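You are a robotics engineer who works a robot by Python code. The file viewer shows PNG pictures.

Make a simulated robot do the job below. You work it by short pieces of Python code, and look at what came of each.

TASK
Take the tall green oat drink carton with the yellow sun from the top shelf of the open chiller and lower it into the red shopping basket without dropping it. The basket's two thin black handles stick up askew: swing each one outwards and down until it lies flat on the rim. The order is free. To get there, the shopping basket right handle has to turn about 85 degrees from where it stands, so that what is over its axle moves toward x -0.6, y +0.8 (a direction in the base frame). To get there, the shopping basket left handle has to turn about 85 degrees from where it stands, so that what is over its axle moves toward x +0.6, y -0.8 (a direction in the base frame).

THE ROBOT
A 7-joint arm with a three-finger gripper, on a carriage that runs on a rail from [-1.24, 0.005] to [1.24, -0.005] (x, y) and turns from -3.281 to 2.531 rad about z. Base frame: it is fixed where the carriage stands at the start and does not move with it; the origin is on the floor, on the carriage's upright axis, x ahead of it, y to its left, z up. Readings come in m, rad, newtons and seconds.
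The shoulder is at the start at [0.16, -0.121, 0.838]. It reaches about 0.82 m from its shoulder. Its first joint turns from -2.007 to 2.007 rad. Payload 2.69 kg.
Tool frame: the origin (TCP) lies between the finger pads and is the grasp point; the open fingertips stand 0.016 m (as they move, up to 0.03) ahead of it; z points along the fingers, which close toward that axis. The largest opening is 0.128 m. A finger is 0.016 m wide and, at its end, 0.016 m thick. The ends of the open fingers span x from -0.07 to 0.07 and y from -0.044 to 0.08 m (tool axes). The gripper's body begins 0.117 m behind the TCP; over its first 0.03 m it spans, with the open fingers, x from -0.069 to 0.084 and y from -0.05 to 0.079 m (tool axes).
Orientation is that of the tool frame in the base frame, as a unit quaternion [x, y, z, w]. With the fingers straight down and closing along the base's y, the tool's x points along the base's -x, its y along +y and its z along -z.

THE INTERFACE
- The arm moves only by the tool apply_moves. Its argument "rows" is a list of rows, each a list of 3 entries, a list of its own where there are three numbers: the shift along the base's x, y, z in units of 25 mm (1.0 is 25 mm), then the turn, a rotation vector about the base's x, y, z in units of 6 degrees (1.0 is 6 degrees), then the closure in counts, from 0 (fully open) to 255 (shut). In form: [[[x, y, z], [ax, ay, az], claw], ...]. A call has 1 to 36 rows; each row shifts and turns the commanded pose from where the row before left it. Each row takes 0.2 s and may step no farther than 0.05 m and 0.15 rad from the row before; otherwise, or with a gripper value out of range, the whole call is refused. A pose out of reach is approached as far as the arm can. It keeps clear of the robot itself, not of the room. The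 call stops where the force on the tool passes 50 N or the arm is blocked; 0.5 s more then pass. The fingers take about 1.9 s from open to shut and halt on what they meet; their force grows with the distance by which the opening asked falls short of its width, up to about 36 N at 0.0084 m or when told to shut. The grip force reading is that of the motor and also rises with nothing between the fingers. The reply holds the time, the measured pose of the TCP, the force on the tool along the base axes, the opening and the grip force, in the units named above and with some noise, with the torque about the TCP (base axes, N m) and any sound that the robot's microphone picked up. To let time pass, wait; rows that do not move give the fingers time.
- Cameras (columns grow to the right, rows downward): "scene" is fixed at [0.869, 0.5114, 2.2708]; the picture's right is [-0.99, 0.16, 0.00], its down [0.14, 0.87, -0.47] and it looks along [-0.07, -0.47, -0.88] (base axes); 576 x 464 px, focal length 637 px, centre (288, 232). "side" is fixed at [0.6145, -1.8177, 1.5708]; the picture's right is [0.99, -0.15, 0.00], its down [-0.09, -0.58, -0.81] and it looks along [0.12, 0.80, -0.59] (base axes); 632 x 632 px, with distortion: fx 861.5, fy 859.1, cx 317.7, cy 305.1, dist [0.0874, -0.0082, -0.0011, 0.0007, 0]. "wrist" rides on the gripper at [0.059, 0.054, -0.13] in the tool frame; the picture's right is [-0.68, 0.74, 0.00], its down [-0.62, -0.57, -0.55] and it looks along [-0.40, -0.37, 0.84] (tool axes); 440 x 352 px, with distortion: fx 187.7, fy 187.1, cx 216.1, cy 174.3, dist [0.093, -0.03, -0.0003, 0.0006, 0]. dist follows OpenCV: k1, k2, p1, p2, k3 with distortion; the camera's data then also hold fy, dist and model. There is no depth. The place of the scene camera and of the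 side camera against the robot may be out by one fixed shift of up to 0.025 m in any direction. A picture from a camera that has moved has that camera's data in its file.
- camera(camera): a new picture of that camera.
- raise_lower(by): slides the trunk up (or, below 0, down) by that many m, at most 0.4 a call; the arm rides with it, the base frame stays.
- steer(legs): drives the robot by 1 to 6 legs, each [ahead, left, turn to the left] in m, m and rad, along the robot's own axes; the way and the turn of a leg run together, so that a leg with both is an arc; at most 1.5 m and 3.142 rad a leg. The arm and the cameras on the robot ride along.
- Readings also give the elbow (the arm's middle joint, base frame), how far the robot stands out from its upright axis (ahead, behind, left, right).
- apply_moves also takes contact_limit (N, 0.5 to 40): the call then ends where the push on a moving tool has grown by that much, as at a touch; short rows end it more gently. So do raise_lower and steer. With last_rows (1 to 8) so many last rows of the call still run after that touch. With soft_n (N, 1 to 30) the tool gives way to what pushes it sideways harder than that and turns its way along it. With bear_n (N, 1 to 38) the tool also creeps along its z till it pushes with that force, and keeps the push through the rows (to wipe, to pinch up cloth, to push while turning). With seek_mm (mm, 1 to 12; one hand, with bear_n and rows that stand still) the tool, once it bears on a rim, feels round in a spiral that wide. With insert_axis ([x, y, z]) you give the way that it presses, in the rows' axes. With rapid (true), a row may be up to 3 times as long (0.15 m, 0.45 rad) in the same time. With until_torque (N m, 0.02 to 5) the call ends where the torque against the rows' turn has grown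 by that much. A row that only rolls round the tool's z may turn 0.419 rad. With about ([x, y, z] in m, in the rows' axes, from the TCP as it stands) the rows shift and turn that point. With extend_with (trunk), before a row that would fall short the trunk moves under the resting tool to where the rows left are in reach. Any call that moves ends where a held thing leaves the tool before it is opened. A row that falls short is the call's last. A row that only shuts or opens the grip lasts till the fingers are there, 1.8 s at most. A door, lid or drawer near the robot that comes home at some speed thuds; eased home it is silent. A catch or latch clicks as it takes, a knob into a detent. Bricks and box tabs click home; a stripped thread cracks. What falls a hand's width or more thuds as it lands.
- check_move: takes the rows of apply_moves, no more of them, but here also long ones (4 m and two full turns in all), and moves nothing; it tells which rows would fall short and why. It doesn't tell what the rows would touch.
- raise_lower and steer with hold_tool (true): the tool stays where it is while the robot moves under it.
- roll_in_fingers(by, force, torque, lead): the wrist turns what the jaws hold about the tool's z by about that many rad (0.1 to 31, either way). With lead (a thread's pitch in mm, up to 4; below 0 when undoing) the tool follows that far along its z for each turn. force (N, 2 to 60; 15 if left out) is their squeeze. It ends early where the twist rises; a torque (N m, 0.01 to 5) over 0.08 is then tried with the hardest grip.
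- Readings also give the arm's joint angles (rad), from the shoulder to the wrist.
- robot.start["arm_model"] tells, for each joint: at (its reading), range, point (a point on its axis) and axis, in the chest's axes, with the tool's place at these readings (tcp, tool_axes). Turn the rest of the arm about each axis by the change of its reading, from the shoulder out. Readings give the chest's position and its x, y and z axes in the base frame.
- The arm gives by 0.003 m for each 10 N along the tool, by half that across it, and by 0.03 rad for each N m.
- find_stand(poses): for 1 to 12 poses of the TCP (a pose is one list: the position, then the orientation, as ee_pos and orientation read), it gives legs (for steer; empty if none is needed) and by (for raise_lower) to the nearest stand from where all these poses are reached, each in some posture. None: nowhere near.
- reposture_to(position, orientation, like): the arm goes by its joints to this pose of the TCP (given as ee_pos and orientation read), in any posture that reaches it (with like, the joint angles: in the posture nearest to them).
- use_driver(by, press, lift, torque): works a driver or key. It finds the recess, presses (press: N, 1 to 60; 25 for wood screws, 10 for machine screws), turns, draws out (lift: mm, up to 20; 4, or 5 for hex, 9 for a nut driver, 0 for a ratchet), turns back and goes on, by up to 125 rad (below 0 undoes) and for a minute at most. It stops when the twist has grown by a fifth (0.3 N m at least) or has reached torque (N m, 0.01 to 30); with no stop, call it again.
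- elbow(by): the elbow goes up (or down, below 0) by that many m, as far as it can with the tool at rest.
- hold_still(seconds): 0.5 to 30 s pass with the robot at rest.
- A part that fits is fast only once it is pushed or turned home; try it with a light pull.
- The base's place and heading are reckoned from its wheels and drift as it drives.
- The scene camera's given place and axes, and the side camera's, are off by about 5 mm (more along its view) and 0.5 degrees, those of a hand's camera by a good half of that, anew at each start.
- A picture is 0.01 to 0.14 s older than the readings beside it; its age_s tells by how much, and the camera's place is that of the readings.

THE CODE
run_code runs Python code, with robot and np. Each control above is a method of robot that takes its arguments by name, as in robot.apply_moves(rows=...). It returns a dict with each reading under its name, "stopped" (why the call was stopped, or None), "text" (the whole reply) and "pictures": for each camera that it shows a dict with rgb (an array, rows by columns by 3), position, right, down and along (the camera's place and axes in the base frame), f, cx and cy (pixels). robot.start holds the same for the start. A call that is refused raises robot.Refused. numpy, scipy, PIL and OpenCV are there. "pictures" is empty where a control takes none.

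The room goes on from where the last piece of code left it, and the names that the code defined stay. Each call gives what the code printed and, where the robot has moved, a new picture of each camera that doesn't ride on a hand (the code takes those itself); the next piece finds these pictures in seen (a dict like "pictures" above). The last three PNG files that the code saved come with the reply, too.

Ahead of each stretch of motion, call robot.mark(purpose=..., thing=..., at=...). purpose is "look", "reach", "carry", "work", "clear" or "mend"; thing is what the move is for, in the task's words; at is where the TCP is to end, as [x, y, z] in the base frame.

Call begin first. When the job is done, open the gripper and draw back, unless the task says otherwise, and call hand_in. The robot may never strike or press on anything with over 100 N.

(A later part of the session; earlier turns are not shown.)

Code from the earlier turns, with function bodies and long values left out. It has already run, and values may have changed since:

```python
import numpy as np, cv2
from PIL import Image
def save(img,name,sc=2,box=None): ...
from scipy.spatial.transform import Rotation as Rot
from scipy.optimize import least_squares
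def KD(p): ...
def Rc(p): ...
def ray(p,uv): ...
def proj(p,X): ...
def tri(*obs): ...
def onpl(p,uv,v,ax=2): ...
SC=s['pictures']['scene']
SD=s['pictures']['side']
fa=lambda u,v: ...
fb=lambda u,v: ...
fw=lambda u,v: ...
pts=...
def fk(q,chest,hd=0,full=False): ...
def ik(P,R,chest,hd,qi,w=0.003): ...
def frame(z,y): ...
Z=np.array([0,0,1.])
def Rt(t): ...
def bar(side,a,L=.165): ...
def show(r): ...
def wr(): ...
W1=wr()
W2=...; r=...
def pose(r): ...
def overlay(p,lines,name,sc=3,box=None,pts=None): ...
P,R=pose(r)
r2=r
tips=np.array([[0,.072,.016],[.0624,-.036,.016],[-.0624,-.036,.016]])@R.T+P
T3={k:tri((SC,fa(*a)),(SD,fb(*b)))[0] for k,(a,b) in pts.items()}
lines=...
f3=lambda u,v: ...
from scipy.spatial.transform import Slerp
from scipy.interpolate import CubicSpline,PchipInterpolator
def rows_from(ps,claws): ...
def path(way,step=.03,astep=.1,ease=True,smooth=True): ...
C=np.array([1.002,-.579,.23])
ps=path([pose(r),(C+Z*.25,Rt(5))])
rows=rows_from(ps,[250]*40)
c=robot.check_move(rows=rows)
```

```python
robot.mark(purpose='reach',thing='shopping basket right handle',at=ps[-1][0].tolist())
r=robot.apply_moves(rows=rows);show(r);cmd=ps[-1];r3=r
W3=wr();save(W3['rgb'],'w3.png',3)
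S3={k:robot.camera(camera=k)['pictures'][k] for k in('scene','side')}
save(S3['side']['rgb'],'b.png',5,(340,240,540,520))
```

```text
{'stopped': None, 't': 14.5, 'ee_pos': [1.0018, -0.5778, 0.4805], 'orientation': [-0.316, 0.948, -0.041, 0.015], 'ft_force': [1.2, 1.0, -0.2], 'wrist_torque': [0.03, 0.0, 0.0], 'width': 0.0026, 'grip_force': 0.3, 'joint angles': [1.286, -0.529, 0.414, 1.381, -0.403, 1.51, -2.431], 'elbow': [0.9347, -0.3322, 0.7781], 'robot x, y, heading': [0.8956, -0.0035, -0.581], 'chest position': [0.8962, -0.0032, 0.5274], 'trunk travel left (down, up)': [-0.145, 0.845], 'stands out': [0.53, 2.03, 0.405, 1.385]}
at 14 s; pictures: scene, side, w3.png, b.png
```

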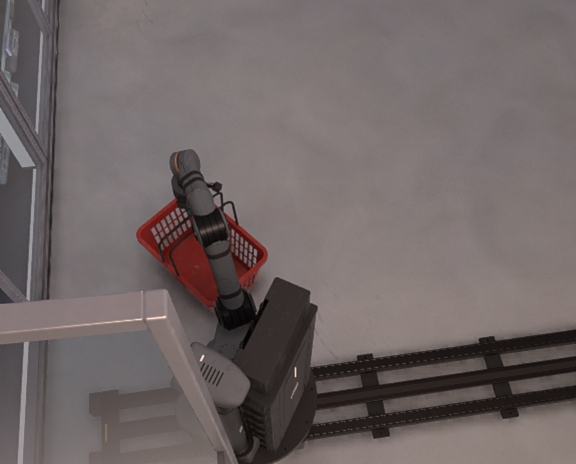

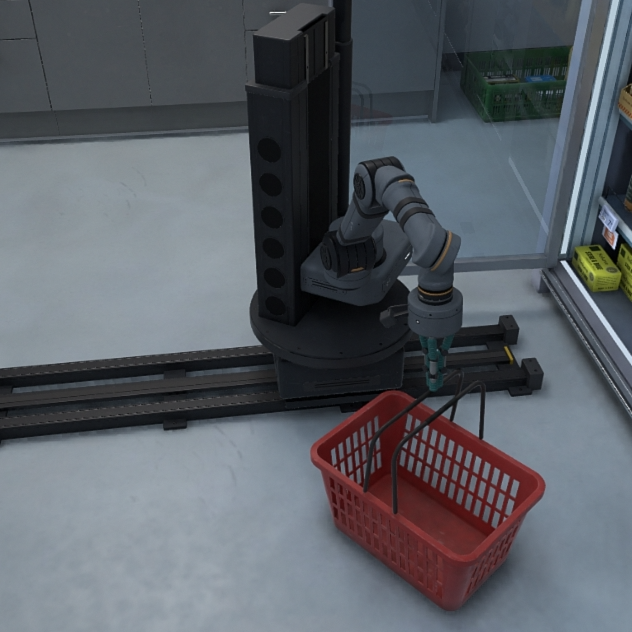

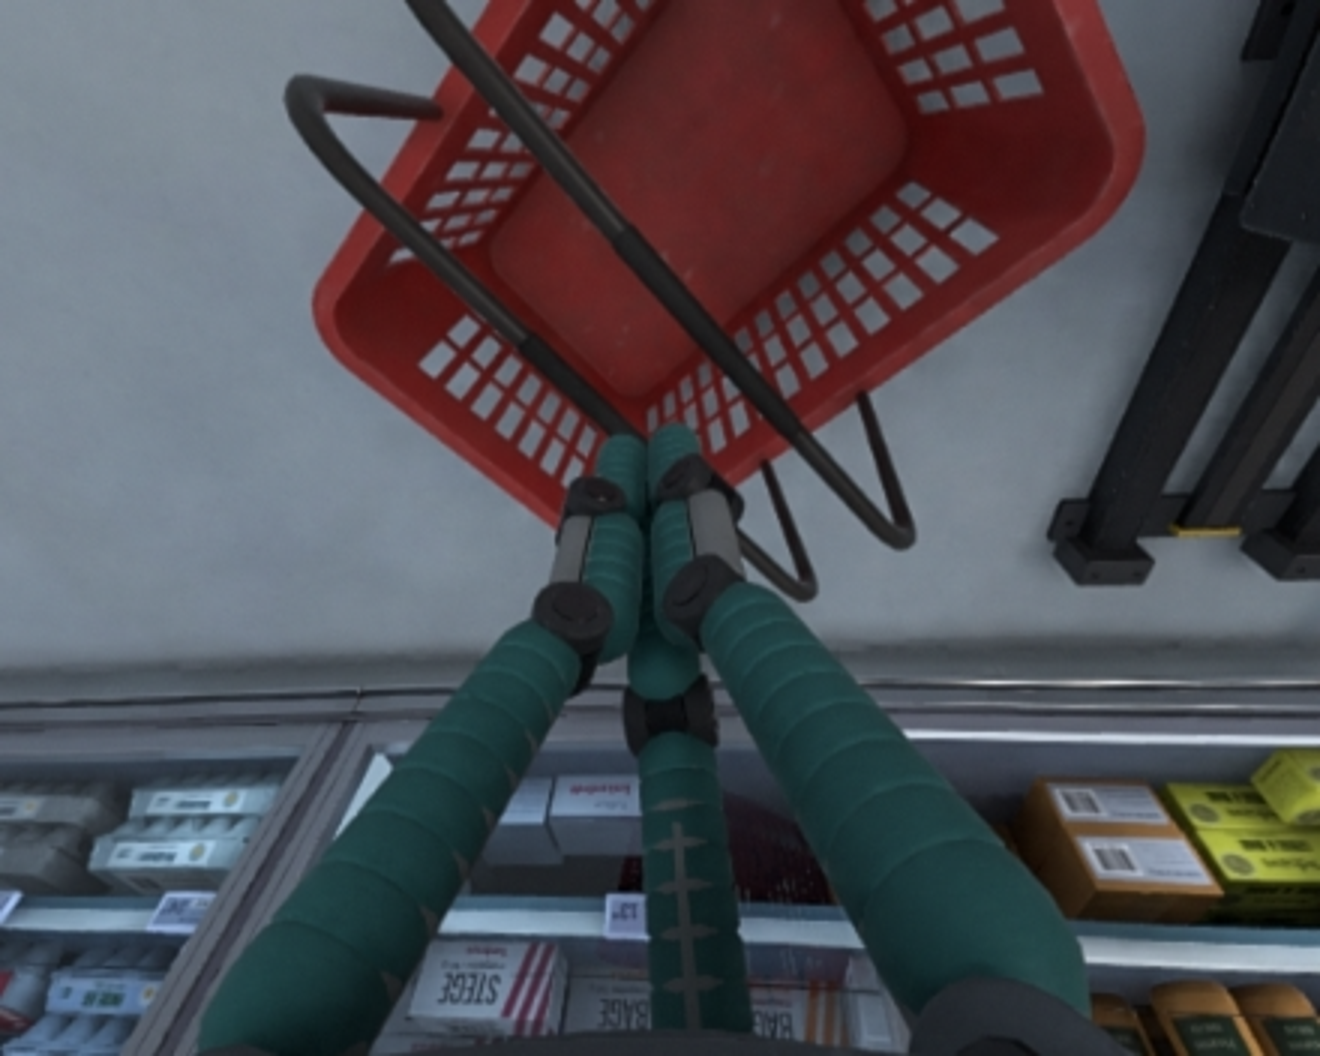

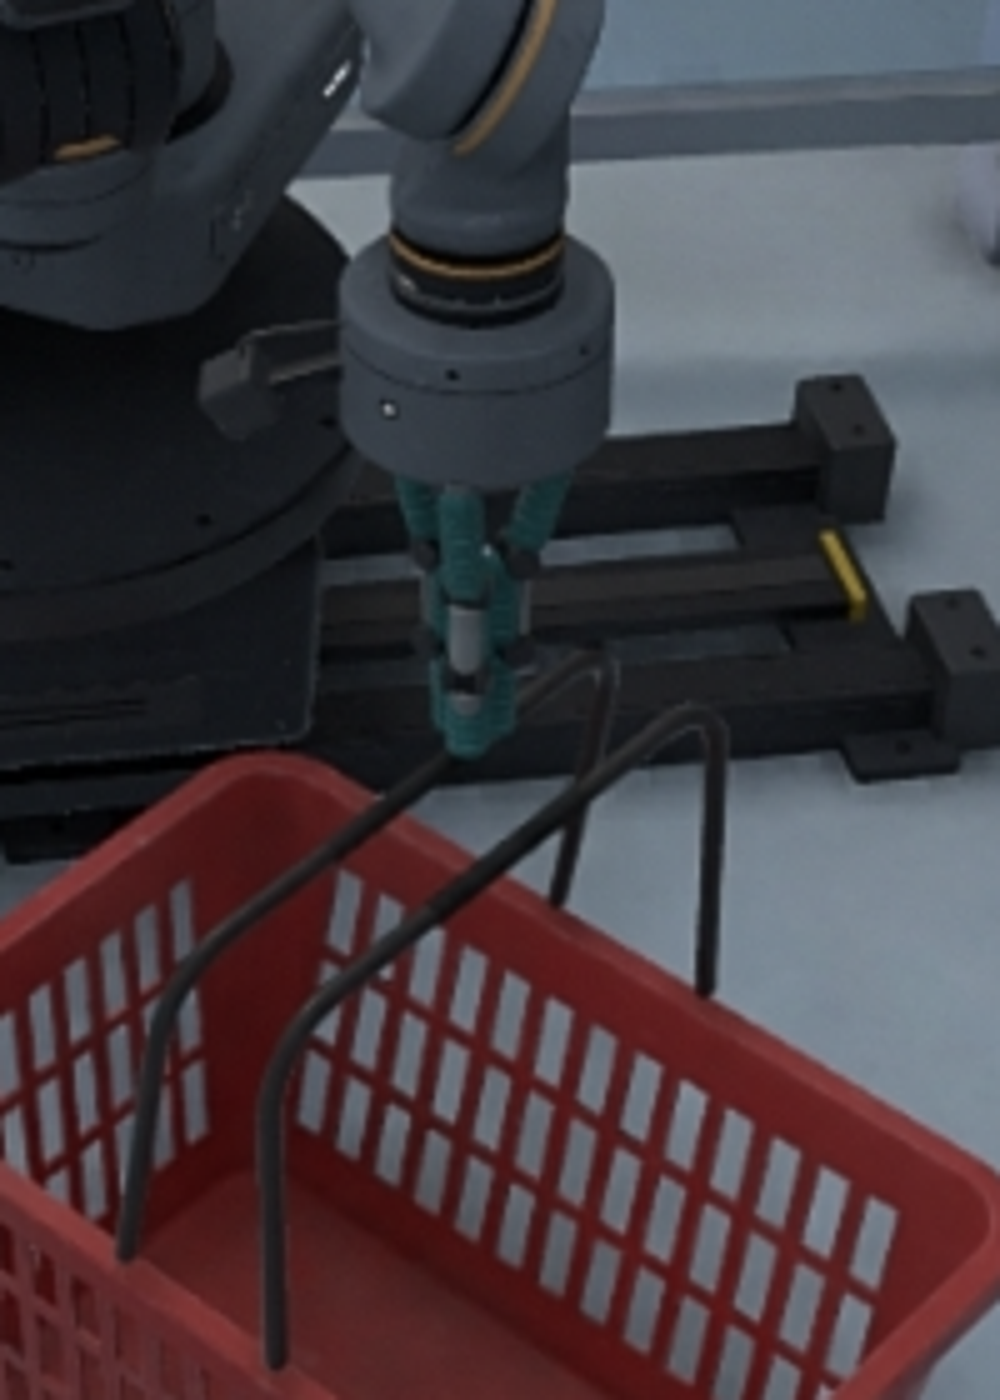

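```python
def adj(p,d,local=False):
    q=dict(p);Rm=Rc(p)
    if local: dp=Rm.T@d[:3];dr=Rm.T@d[3:]
    else: dp,dr=d[:3],d[3:]
    Rn=Rm@Rot.from_rotvec(dr).as_matrix().T
    q['position']=np.array(p['position'])+dp;q['right'],q['down'],q['along']=Rn;return q
cr=lambda ox,oy,sc:(lambda u,v:(ox+(u+.5)/sc-.5,oy+(v+.5)/sc-.5))
g2=cr(80,25,6);gs=cr(400,140,6);gc=cr(100,150,8)
piv={'sc':{(-1,-1):fa(704,324),(1,-1):fa(616,244),(-1,1):fa(348,632),(1,1):fa(260,549)},
 'sd':{(-1,-1):fb(282,562),(1,-1):fb(402,647),(-1,1):fb(628,279),(1,1):fb(744,349)},
 'w2':{(-1,1):g2(788,488),(1,1):g2(856,634),(1,-1):g2(390,831)},
 'w3':{(1,-1):f3(432,109),(-1,1):f3(862,397),(1,1):f3(766,465)}}
bars={'sc':{-1:[fa(400,396),fa(480,330),fa(600,230)],1:[fa(300,374),fa(400,293),fa(540,179)]},
 'sd':{-1:[fb(400,277),fb(490,206),fb(600,123)],1:[fb(480,327),fb(570,254),fb(680,168)]},
 'w2':{-1:[g2(300,847),g2(480,773),g2(700,676)],1:[g2(380,939),g2(600,857),g2(760,789)]},
 'w3':{-1:[f3(447,30),f3(540,145),f3(630,247),f3(720,350),f3(850,494)],1:[f3(340,163),f3(440,260),f3(530,349),f3(600,411),f3(760,560)]}}
P2,R2=pose(r2);TL=np.array([[0,.072,.010],[.0624,-.036,.010],[-.0624,-.036,.010]]);tp=TL@R2.T+P2
tipobs={'sd':{0:gs(443,535),1:gs(164,648),2:gs(533,736)},'sc':{0:gc(357,828)},'w2':{0:f3(876,308),1:f3(395,419),2:f3(696,653)}}
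def model(x):
    c=x[:3];u=np.array([np.cos(x[3]),np.sin(x[3]),0]);v=np.cross(Z,u);return c,u,v
def cams(x):
    hd=Rot.from_rotvec([0,0,x[30]]);o=np.array([.896,0,0])
    def g(p,d): return adj(p,d+np.r_[x[27:30]+hd.apply(p['position']-o)+o-p['position'],0,0,x[30]])
    return {'sc':g(SC,x[9:15]),'sd':g(SD,x[15:21]),'w2':adj(W2,x[21:27],True),'w3':adj(W3,x[21:27],True)}
def res(x):
    c,u,v=model(x);cm=cams(x);o=[]
    for k,d in piv.items():
        for (a,b),uv in d.items(): o+=list((proj(cm[k],c+a*u*x[4]+b*v*x[5])[0]-uv)/.7)
    for k,d in bars.items():
        for a,l in d.items():
            an=x[7] if a<0 else x[8];B=c+a*u*(x[4]+x[6]*np.sin(an))+Z*x[6]*np.cos(an)
            for uv in l:
                oo,dd=ray(cm[k],uv);n=np.cross(dd,v);n/=np.linalg.norm(n);o.append((B-oo)@n/np.linalg.norm(B-oo)*cm[k]['f']/.7)
    for k,d in tipobs.items():
        for i,uv in d.items(): o+=list((proj(cm[k],tp[i])[0]-uv)/(1 if k!='w2' else 2))
    pr=np.r_[[.012]*3,[.009]*3,[.012]*3,[.009]*3,[.003]*3,[.005]*3,.015,.01,.01,.02]
    return np.r_[o,x[9:]/pr]
x0=np.r_[C,np.arctan2(-.8,.6),.04,.144,.165,-.08,-.08,np.zeros(22)]
f=least_squares(res,x0,x_scale=.01);X=f.x;sd=np.sqrt(np.diag(np.linalg.inv(f.jac.T@f.jac)))
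print(X[:9],sd[:9],np.degrees(X[[3,7,8]]),X[9:],f.cost,np.abs(f.fun).max(),sep='\n')
C,U,V=model(X);CM=cams(X)
def hl(a,an): 
    B=C+a*U*(X[4]+X[6]*np.sin(an))+Z*X[6]*np.cos(an);p=C+a*U*X[4];return [p-V*X[5],B-V*X[5],B+V*X[5],p+V*X[5]]
P3,R3=pose(r3);ct=np.array([[0,.0093,.03],[.008,-.0046,.03],[-.008,-.0046,.03]])@R3.T+P3
ll=[hl(-1,X[7]),hl(1,X[8]),hl(-1,np.pi/2),hl(1,np.pi/2)]
overlay(CM['w3'],ll,'a.png',3,None,ct)
sdn=dict(CM['sd']);sdn['rgb']=S3['side']['rgb'];overlay(sdn,ll,'b.png',4,(295,320,565,620),ct)
```

```text
[ 0.9988 -0.5795  0.2378 -0.91    0.0395  0.1446  0.1648 -0.0873 -0.0861]
[0.001  0.0011 0.003  0.0045 0.0005 0.0009 0.0018 0.0057 0.0051]
[-52.1416  -5.0028  -4.9314]
[ 0.0011  0.002   0.0038  0.0007  0.008   0.0037 -0.0069 -0.002   0.0054
  0.002   0.0083  0.0047 -0.0008  0.0008 -0.0014 -0.0025 -0.0066  0.0037
 -0.0091 -0.      0.0064  0.0064]
8.32370910649933
1.3265453848267577
at 14 s; pictures: a.png, b.png
```

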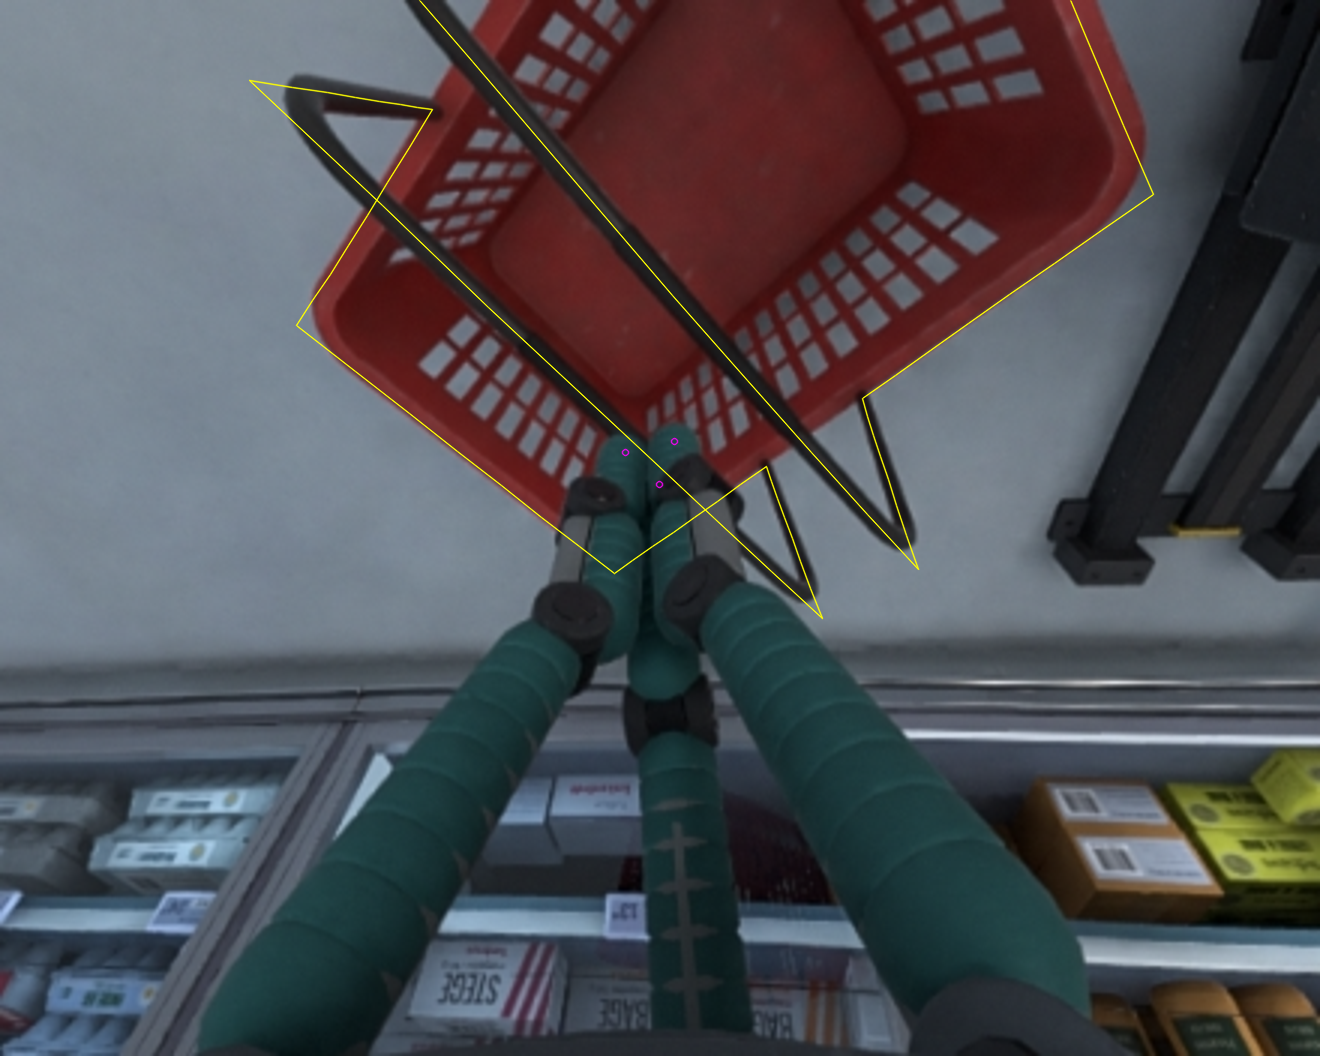

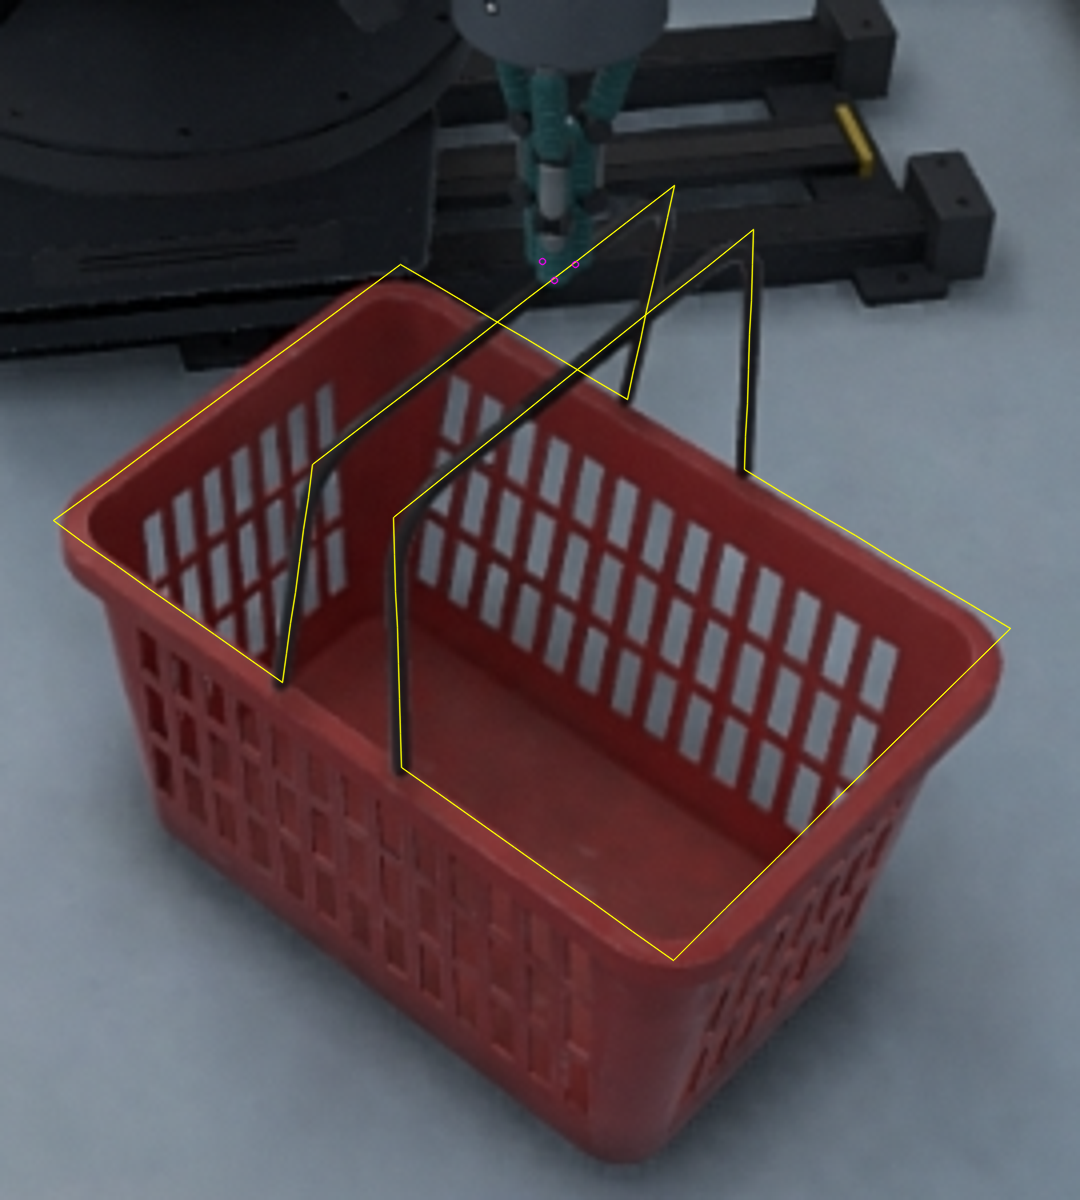

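```python
LH=X[6];G=X[4];M=np.array([0,.0023,.015])
def arcp(side,a,tilt):
    R=Rt(tilt);a=np.radians(a)
    return C+side*U*(G+LH*np.sin(a))+Z*LH*np.cos(a)-R@M,R
def atM(p,tilt): R=Rt(tilt);return p-R@M,R
tR=lambda a:np.interp(a,[-10,65,90],[0,-12,-12])
way=[cmd,atM(C+Z*.19,1),atM(C+Z*.165,0)]+[arcp(-1,a,tR(a)) for a in(-9,0,9,18,27,35)]
ps=path(way,step=.012)
ps2=path([ps[-1]]+[arcp(-1,a,tR(a)) for a in(45,55,65,75,85)],step=.02)
print(robot.check_move(rows=rows_from(ps+ps2[1:],[250]*40))['text'])
q=np.array(r['joint angles'])
for P,R in (ps+ps2)[::4]+[ps2[-1]]:
    q,e=ik(P,R,r['chest position'],-.583,q);print(P,q.round(2),round(e,4))
robot.mark(purpose='work',thing='shopping basket right handle',at=arcp(-1,84,-12)[0].tolist())
r=robot.apply_moves(rows=rows_from(ps,[250]*40));show(r);cmd=ps[-1]
def look(extra=[]):
    global Wl
    P,R=pose(r);ct=np.array([[0,.0093,.029],[.008,-.0046,.029],[-.008,-.0046,.029]])@R.T+P
    Wl=adj(wr(),X[21:27],True);ll=[hl(-1,np.pi/2),hl(1,np.pi/2)]+extra
    overlay(Wl,ll,'a.png',2,None,ct)
    sdn=dict(CM['sd']);sdn['rgb']=robot.camera(camera='side')['pictures']['side']['rgb'];overlay(sdn,ll,'b.png',4,(295,320,565,620),ct)
look([hl(-1,np.radians(42))])
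```

```text
every row is in reach
[ 1.002 -0.579  0.48 ] [ 1.29 -0.53  0.42  1.38 -0.4   1.51 -2.43] 0.0
[ 1.0001 -0.5811  0.4443] [ 1.27 -0.52  0.5   1.38 -0.42  1.47 -2.42] 0.0
[ 0.9877 -0.5652  0.416 ] [ 1.31 -0.56  0.5   1.51 -0.38  1.35 -2.37] 0.0
[ 0.959  -0.5282  0.4151] [ 1.37 -0.6   0.41  1.67 -0.4   1.32 -2.37] 0.0
[ 0.9317 -0.4931  0.4   ] [ 1.42 -0.64  0.36  1.83 -0.39  1.23 -2.34] 0.0
[ 0.9191 -0.4769  0.3874] [ 1.45 -0.66  0.35  1.91 -0.39  1.17 -2.32] 0.0
[ 0.8958 -0.447   0.3493] [ 1.5  -0.69  0.39  2.05 -0.38  1.01 -2.24] 0.0
[ 0.8788 -0.425   0.2848] [ 1.55 -0.73  0.54  2.17 -0.36  0.72 -2.1 ] 0.0
[ 0.8771 -0.4228  0.2664] [ 1.56 -0.74  0.59  2.19 -0.35  0.64 -2.06] 0.0
{'stopped': None, 't': 18.6, 'ee_pos': [0.9201, -0.4775, 0.3877], 'orientation': [-0.323, 0.944, 0.058, -0.019], 'ft_force': [1.0, -0.2, 0.8], 'wrist_torque': [-0.02, 0.02, 0.03], 'width': 0.0026, 'grip_force': 0.4, 'joint angles': [1.468, -0.681, 0.353, 1.901, -0.387, 1.175, -2.311], 'elbow': [0.9017, -0.3056, 0.7822], 'robot x, y, heading': [0.8956, -0.0035, -0.581], 'chest position': [0.8962, -0.0032, 0.5269], 'trunk travel left (down, up)': [-0.145, 0.845], 'stands out': [0.53, 2.03, 0.405, 1.385]}
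at 19 s; pictures: scene, side, a.png, b.png
```

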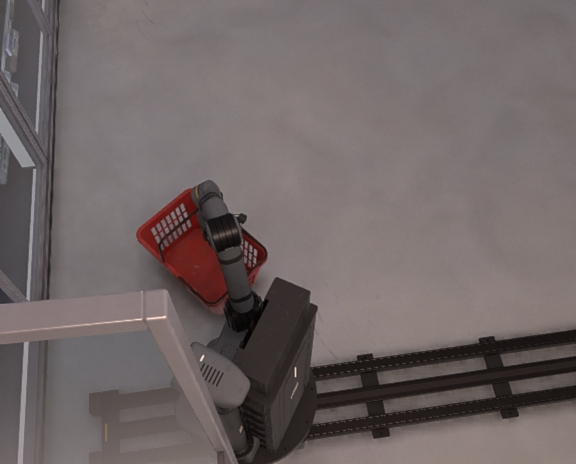

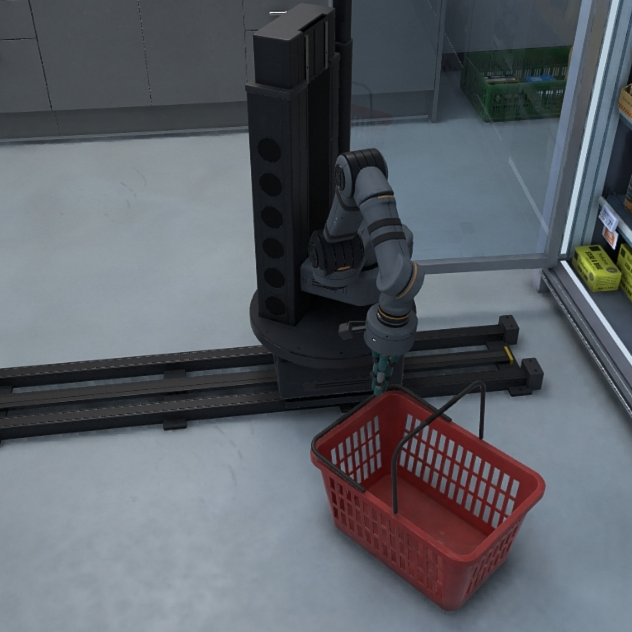

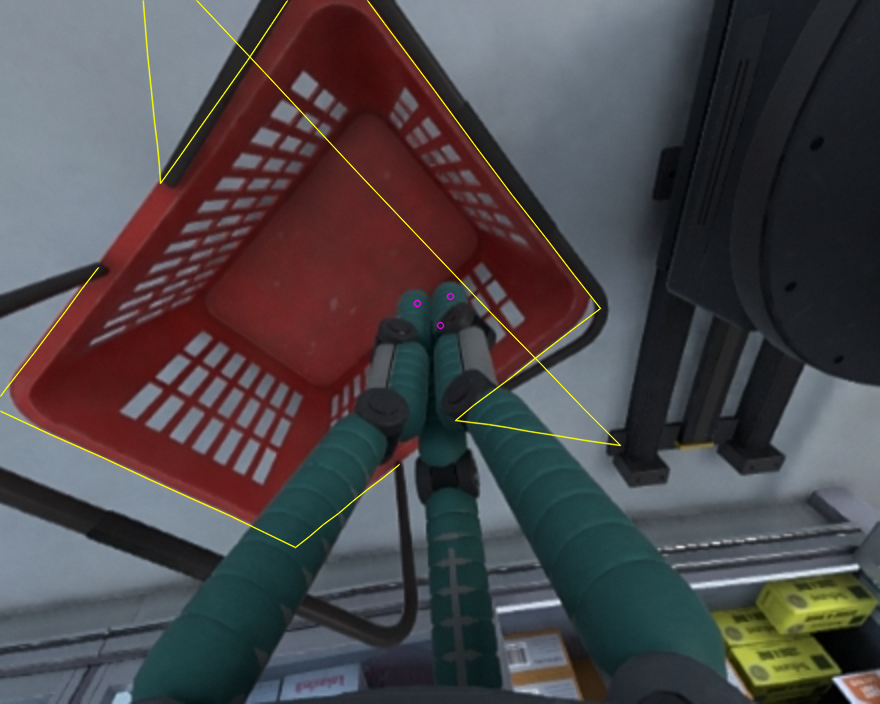

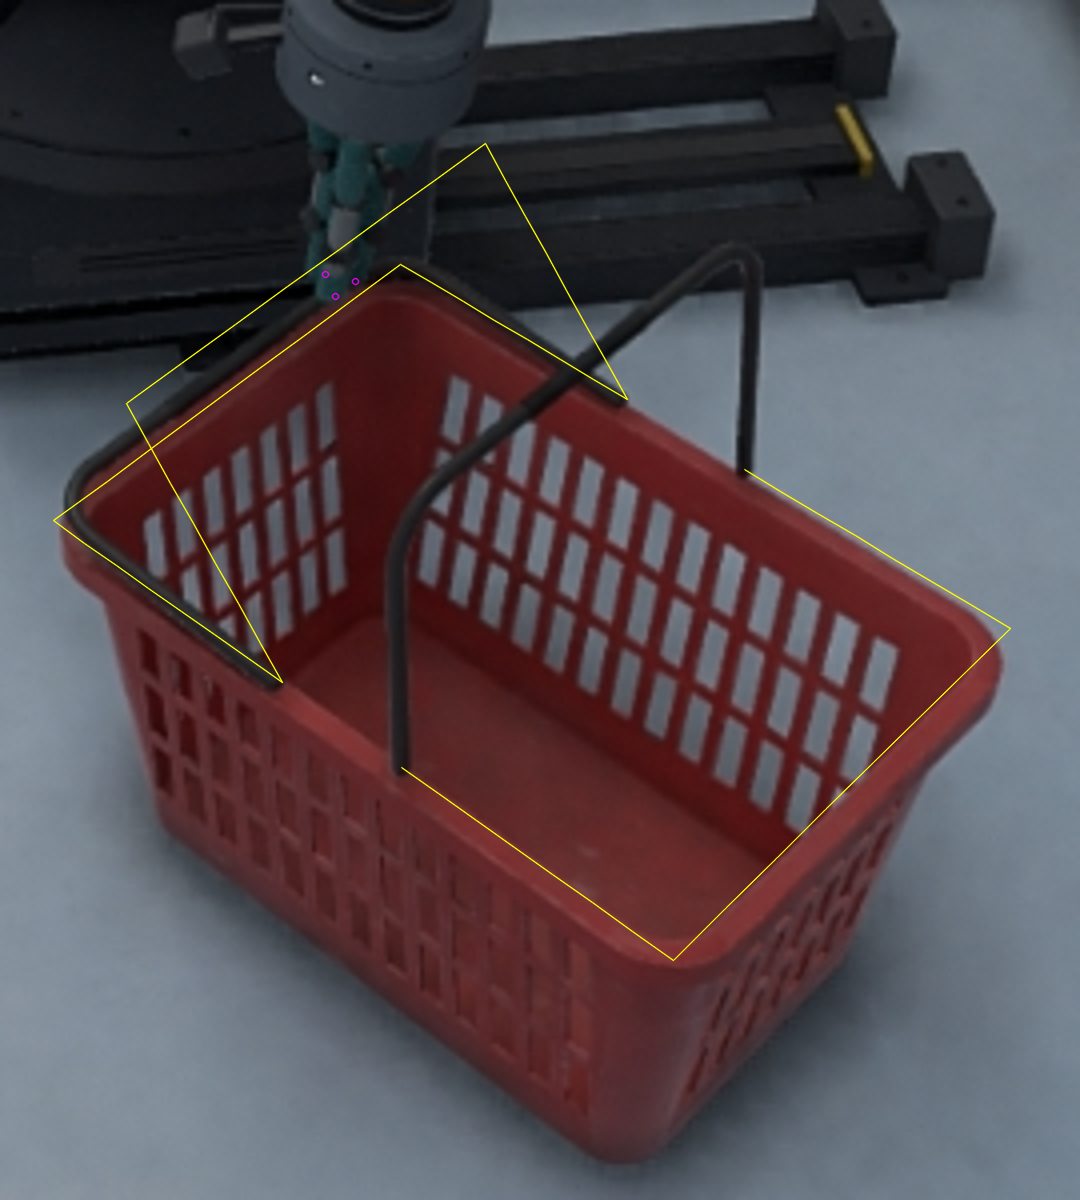

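```python
print(r['text'])
gb=cr(295,320,4)
def ang(p,uv,side):
    oo,dd=ray(p,uv);n=np.cross(dd,V);n/=np.linalg.norm(n)
    return np.degrees(least_squares(lambda a:(C+side*U*(G+LH*np.sin(a[0]))+Z*LH*np.cos(a[0])-oo)@n*100,[1.55]).x[0])
print([ang(CM['sd'],gb(*uv),-1) for uv in[(140,436),(220,377),(300,318)]])
sdi=robot.camera(camera='side')['pictures']['side']['rgb']
save(sdi,'b.png',7,(300,375,460,505))
```

```text
t: 18.6
ee_pos: [0.9201, -0.4775, 0.3877]
orientation: [-0.323, 0.944, 0.058, -0.019]
ft_force: [1.0, -0.2, 0.8]
wrist_torque: [-0.02, 0.02, 0.03]
width: 0.0026
grip_force: 0.4
joint angles: [1.468, -0.681, 0.353, 1.901, -0.387, 1.175, -2.311]
elbow: [0.9017, -0.3056, 0.7822]
joints allow a turn about the tool's z of: [5.585, -0.698]
trunk travel left (down, up): [-0.145, 0.845]
robot x, y, heading: [0.8956, -0.0035, -0.581]
stands out: [0.53, 2.03, 0.405, 1.385]
chest position: [0.8962, -0.0032, 0.5269]
chest axes: [[0.8349, -0.5504, 0.0001], [0.5504, 0.8349, 0.0], [-0.0001, 0.0, 1.0]]
[np.float64(84.26520519295461), np.float64(84.21380657167619), np.float64(84.13683546900634)]
at 19 s; pictures: b.png
```

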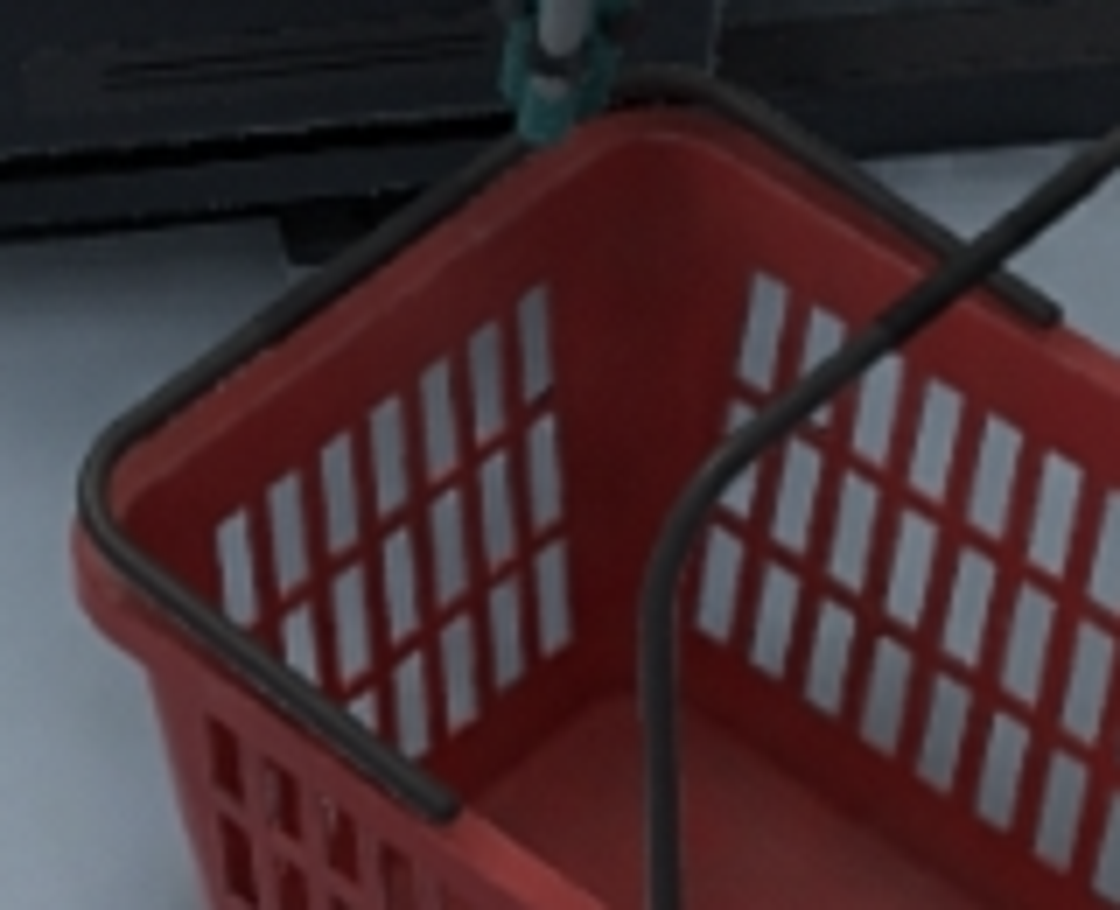

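```python
psa=path([cmd,arcp(1,-18,3)],step=.028,ease=False)
psb=path([psa[-1]]+[arcp(1,a,np.interp(a,[-18,36],[3,14])) for a in(-9,0,9,18,27,36)],step=.012,ease=False)
rows=rows_from(psa+psb[1:],[250]*40);print(len(rows),robot.check_move(rows=rows)['text'])
robot.mark(purpose='work',thing='shopping basket left handle',at=psb[-1][0].tolist())
r=robot.apply_moves(rows=rows);print(r['text']);cmd=psb[-1]
look([hl(1,np.radians(84.2))])
```

```text
18 every row is in reach
t: 22.8
ee_pos: [1.0805, -0.6857, 0.3857]
orientation: [-0.321, 0.939, -0.114, 0.039]
ft_force: [0.4, -1.1, -0.4]
wrist_torque: [-0.01, -0.04, 0.02]
width: 0.0026
grip_force: 1.3
joint angles: [1.173, -0.456, 0.784, 1.145, -0.209, 1.162, -2.327]
elbow: [0.9762, -0.4083, 0.7027]
joints allow a turn about the tool's z of: [5.585, -0.698]
trunk travel left (down, up): [-0.145, 0.845]
robot x, y, heading: [0.8956, -0.0035, -0.581]
stands out: [0.564, 2.03, 0.405, 1.385]
chest position: [0.8962, -0.0032, 0.5269]
chest axes: [[0.8349, -0.5504, 0.0001], [0.5504, 0.8349, 0.0], [0.0, 0.0001, 1.0]]
at 23 s; pictures: scene, side, a.png, b.png
```

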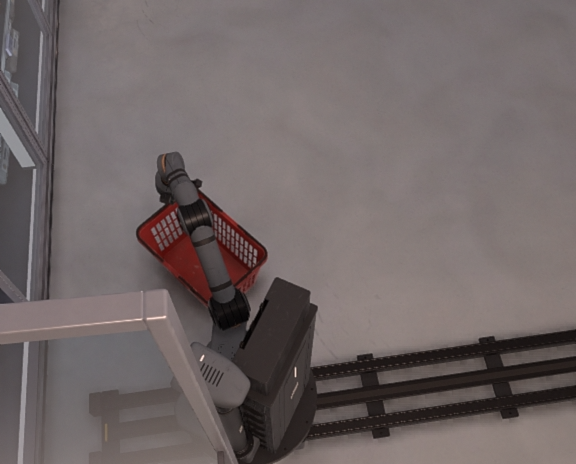

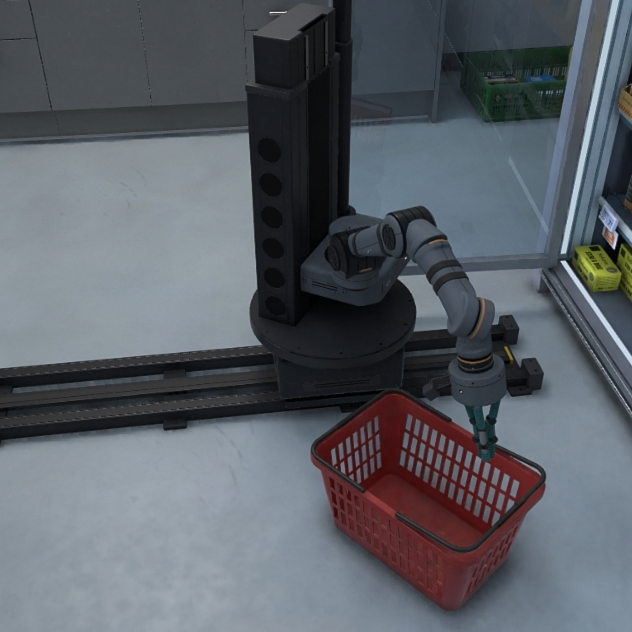

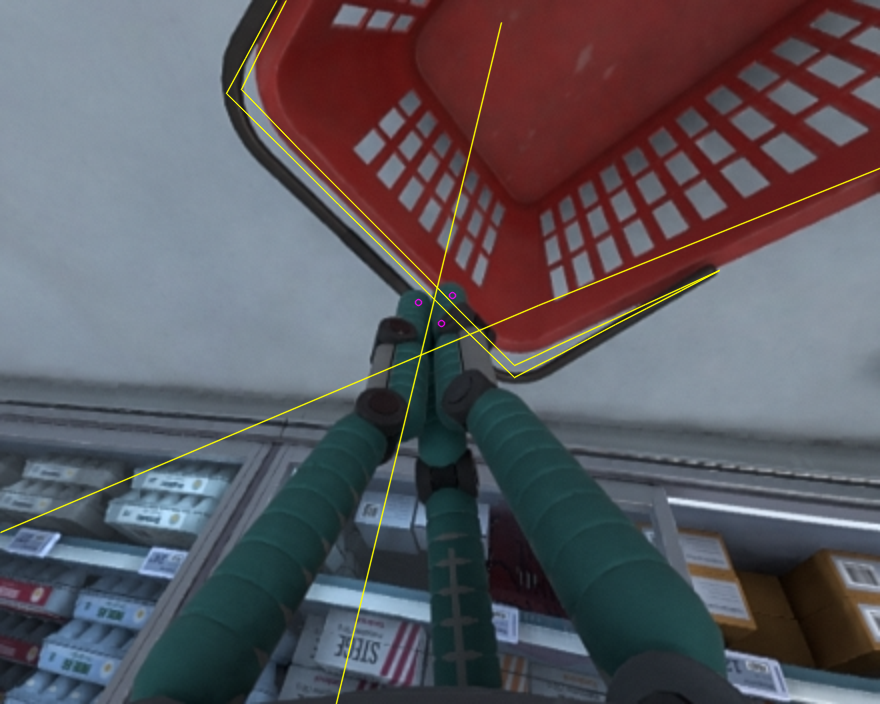

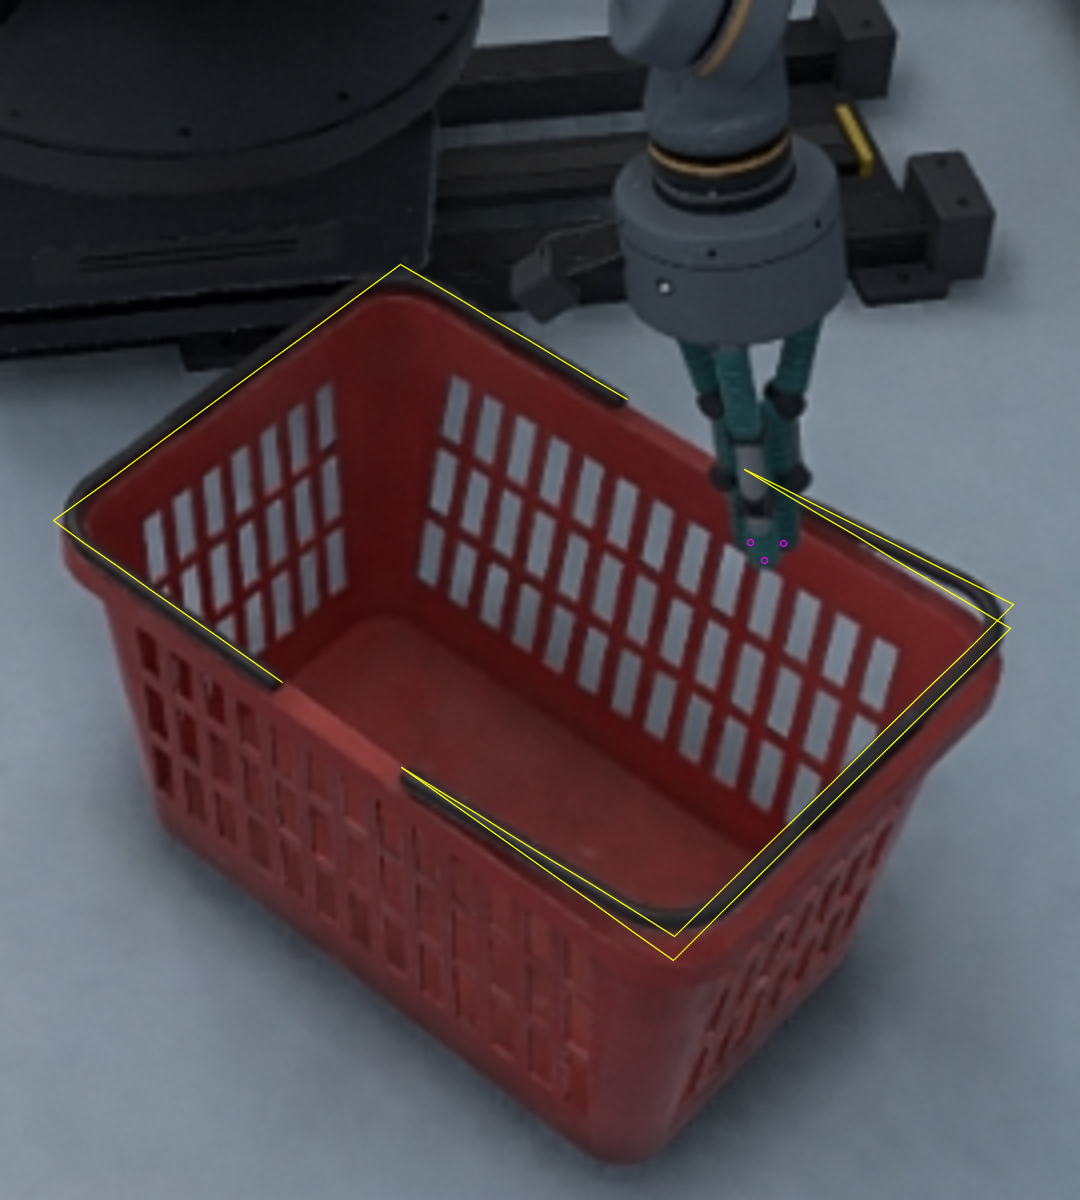

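```python
sdj=robot.camera(camera='side')['pictures']['side']['rgb']
def hang(img,side):
    out=[]
    for a in np.arange(70,100,.5):
        l=hl(side,np.radians(a));uv=proj(CM['sd'],np.linspace(l[1],l[2],40)[8:28]).astype(np.float32)
        px=cv2.remap(img.astype(np.float32),uv[None,:,0],uv[None,:,1],cv2.INTER_LINEAR)[0].mean(0);out.append((a,px[0]-px[1],px.mean()))
    return np.array(out)
for im in(sdi,sdj): print(hang(im,-1)[20:50:2,1].round(0))
print(hang(sdj,1)[20:50:2].T.round(0))
save(np.vstack([sdi[375:505,300:460],sdj[375:505,300:460]]),'b.png',5)
```

```text
[-1. -1. -0.  1.  5. 11. 20. 30. 40. 46. 49. 50. 49. 49. 49.]
[-5. -5. -5. -4. -3. -2. -1. -0.  2.  6. 13. 22. 33. 41. 47.]
[[80. 81. 82. 83. 84. 85. 86. 87. 88. 89. 90. 91. 92. 93. 94.]
 [36. 34. 31. 26. 19. 12.  6.  2.  1.  0.  2.  4.  9. 16. 24.]
 [68. 71. 72. 69. 58. 49. 45. 45. 43. 38. 33. 28. 27. 34. 44.]]
at 23 s; pictures: b.png
```

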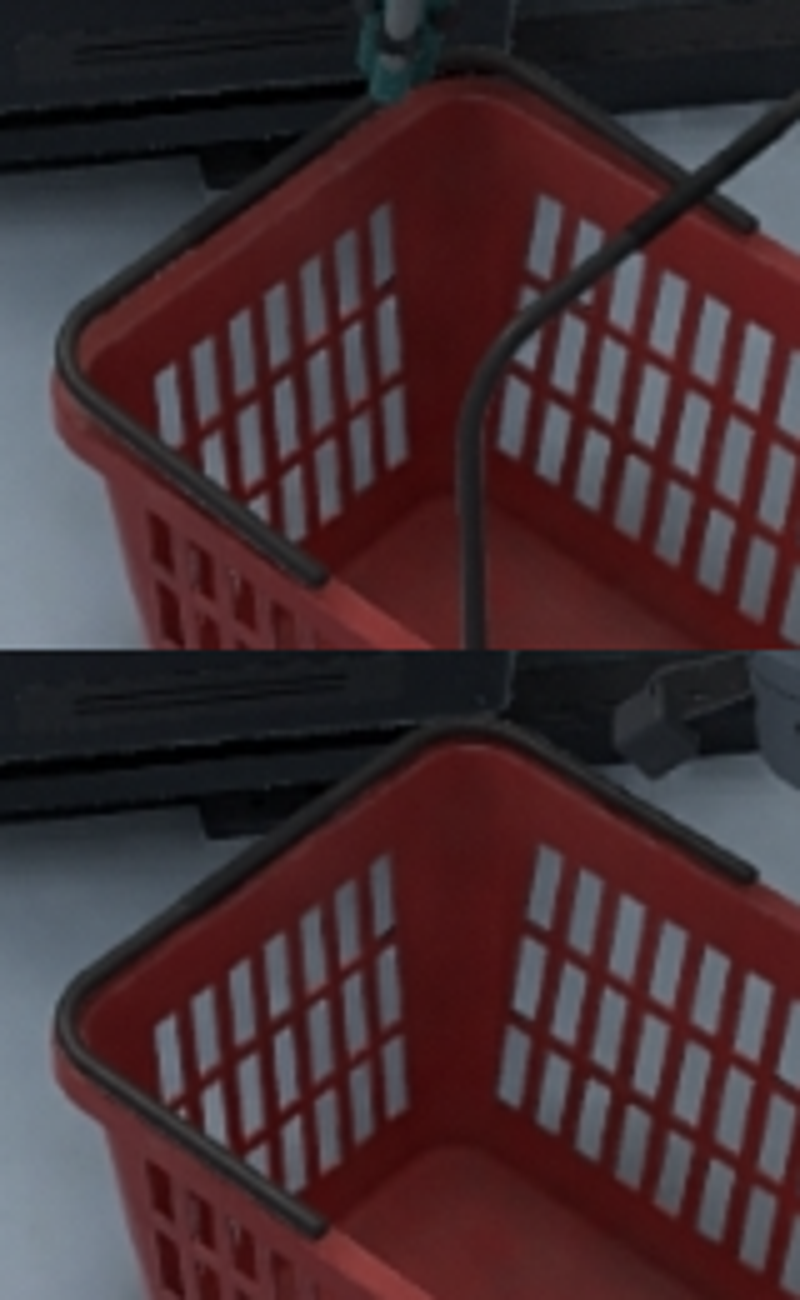

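```python
print('mullion',onpl(Wl,fw(660,488),.15),onpl(Wl,fw(668,498),.15),'floor edge',onpl(Wl,fw(700,440),0))
print('door',onpl(CM['sd'],(331,279),0.1),onpl(CM['sd'],(556,266),0.1),onpl(CM['sd'],(562,261),0.15))
print('shelves',[onpl(CM['sd'],uv,1.68,0) for uv in[(600,199),(619,110)]])
def Rh(yaw=0,pitch=0):
    R=frame([1,0,0],[0,1,0]);return Rot.from_euler('ZY',[yaw,pitch],degrees=True).as_matrix()@R
for tgt,Rg in [([1.47,-.2,.70],Rh(0)),([1.45,-.2,.62],Rh(10)),([1.45,-.15,.7],Rh(15)),([1.45,-.25,.72],Rh(15))]:
    tgt=np.array(tgt)
    ps=path([cmd,(tgt,Rg)],step=.035,astep=.11)
    print(tgt,len(ps),robot.check_move(rows=rows_from(ps,[0]*40))['text'])
    q=np.array(r['joint angles'])
    for i,(P,R) in enumerate(ps):
        q,e=ik(P,R,r['chest position'],-.583,q)
        if i%4==0 or i==len(ps)-1: print('  ',P,R[:,2].round(2),q.round(2),round(e,4))
```

```text
mullion [ 1.5737 -0.4252  0.15  ] [ 1.5999 -0.4077  0.15  ] floor edge [ 1.6424 -0.3079  0.    ]
door [0.9368 0.3351 0.1   ] [1.6346 0.3008 0.1   ] [1.6272 0.2527 0.15  ]
shelves [array([1.68  , 0.2055, 0.3825]), array([1.68  , 0.2084, 0.6449])]
[ 1.47 -0.2   0.7 ] 23 every row is in reach
   [ 1.0817 -0.6861  0.3863] [ 0.15 -0.19 -0.97] [ 1.17 -0.45  0.78  1.14 -0.21  1.17 -2.33] 0.0
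   [ 1.1406 -0.6123  0.4339] [ 0.35 -0.1  -0.93] [ 1.24 -0.58  0.58  1.36  0.03  1.18 -2.31] 0.0
   [ 1.2179 -0.5156  0.4963] [ 0.59 -0.01 -0.81] [ 1.29 -0.74  0.35  1.63  0.39  1.13 -2.27] 0.0
   [ 1.2952 -0.4189  0.5588] [ 0.79  0.04 -0.61] [ 1.29 -0.92  0.14  1.91  0.84  0.99 -2.25] 0.0
   [ 1.3724 -0.3221  0.6212] [ 0.93  0.05 -0.35] [ 1.15 -1.09 -0.04  2.17  1.51  0.76 -2.39] 0.0
   [ 1.4497 -0.2254  0.6836] [ 1.    0.02 -0.07] [ 0.67 -1.01 -0.22  2.42  2.49  0.71 -2.99] 0.0001
   [ 1.47 -0.2   0.7 ] [1. 0. 0.] [ 0.32 -0.64 -0.31  2.52  2.5   0.8  -3.  ] 0.0006
[ 1.45 -0.2   0.62] 22 every row is in reach
   [ 1.0817 -0.6861  0.3863] [ 0.15 -0.19 -0.97] [ 1.17 -0.45  0.78  1.14 -0.21  1.17 -2.33] 0.0
   [ 1.1405 -0.6084  0.4236] [ 0.35 -0.07 -0.93] [ 1.24 -0.58  0.61  1.36  0.05  1.19 -2.34] 0.0
   [ 1.2176 -0.5067  0.4726] [ 0.6   0.05 -0.8 ] [ 1.31 -0.75  0.42  1.65  0.43  1.16 -2.37] 0.0
   [ 1.2948 -0.4049  0.5215] [ 0.8   0.14 -0.58] [ 1.34 -0.95  0.26  1.95  0.93  1.07 -2.48] 0.0
   [ 1.3719 -0.3031  0.5704] [ 0.93  0.19 -0.31] [ 1.27 -1.18  0.17  2.22  1.61  1.02 -2.78] 0.0
   [ 1.4433 -0.2089  0.6157] [ 0.98  0.18 -0.03] [ 1.73 -2.    0.46  1.92  2.21  1.05 -3.  ] 0.0001
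   [ 1.45 -0.2   0.62] [0.98 0.17 0.  ] [ 1.8  -2.09  0.5   1.86  2.24  1.05 -3.  ] 0.0
[ 1.45 -0.15  0.7 ] 24 every row is in reach
   [ 1.0817 -0.6861  0.3863] [ 0.15 -0.19 -0.97] [ 1.17 -0.45  0.78  1.14 -0.21  1.17 -2.33] 0.0
   [ 1.1349 -0.6086  0.4316] [ 0.33 -0.08 -0.94] [ 1.23 -0.57  0.6   1.34 -0.    1.24 -2.35] 0.0
   [ 1.2047 -0.507   0.4911] [ 0.55  0.06 -0.83] [ 1.28 -0.71  0.38  1.58  0.29  1.27 -2.34] 0.0
   [ 1.2746 -0.4053  0.5506] [ 0.74  0.17 -0.65] [ 1.28 -0.85  0.19  1.83  0.64  1.22 -2.33] 0.0
   [ 1.3444 -0.3037  0.61  ] [ 0.88  0.24 -0.42] [ 1.2  -1.01  0.02  2.08  1.12  1.07 -2.36] 0.0
   [ 1.4142 -0.2021  0.6695] [ 0.95  0.26 -0.14] [ 0.95 -1.13 -0.12  2.3   1.82  0.9  -2.61] 0.0
   [ 1.45 -0.15  0.7 ] [0.97 0.26 0.  ] [ 0.73 -1.14 -0.15  2.39  2.26  0.9  -2.88] 0.0
[ 1.45 -0.25  0.72] 22 every row is in reach
   [ 1.0817 -0.6861  0.3863] [ 0.15 -0.19 -0.97] [ 1.17 -0.45  0.78  1.14 -0.21  1.17 -2.33] 0.0
   [ 1.1405 -0.6164  0.4396] [ 0.35 -0.06 -0.94] [ 1.21 -0.53  0.63  1.25 -0.01  1.31 -2.37] 0.0
   [ 1.2176 -0.5251  0.5095] [ 0.59  0.08 -0.8 ] [ 1.24 -0.64  0.45  1.43  0.27  1.4  -2.36] 0.0
   [ 1.2948 -0.4338  0.5794] [ 0.78  0.19 -0.59] [ 1.24 -0.76  0.28  1.65  0.64  1.36 -2.33] 0.0
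   [ 1.3719 -0.3425  0.6492] [ 0.92  0.25 -0.31] [ 1.16 -0.89  0.13  1.9   1.12  1.22 -2.36] 0.0
   [ 1.4433 -0.258   0.7139] [ 0.97  0.26 -0.03] [ 0.97 -1.01  0.04  2.08  1.71  1.08 -2.55] 0.0
   [ 1.45 -0.25  0.72] [0.97 0.26 0.  ] [ 0.95 -1.02  0.03  2.09  1.77  1.08 -2.58] 0.0
at 23 s; pictures: scene, side
```

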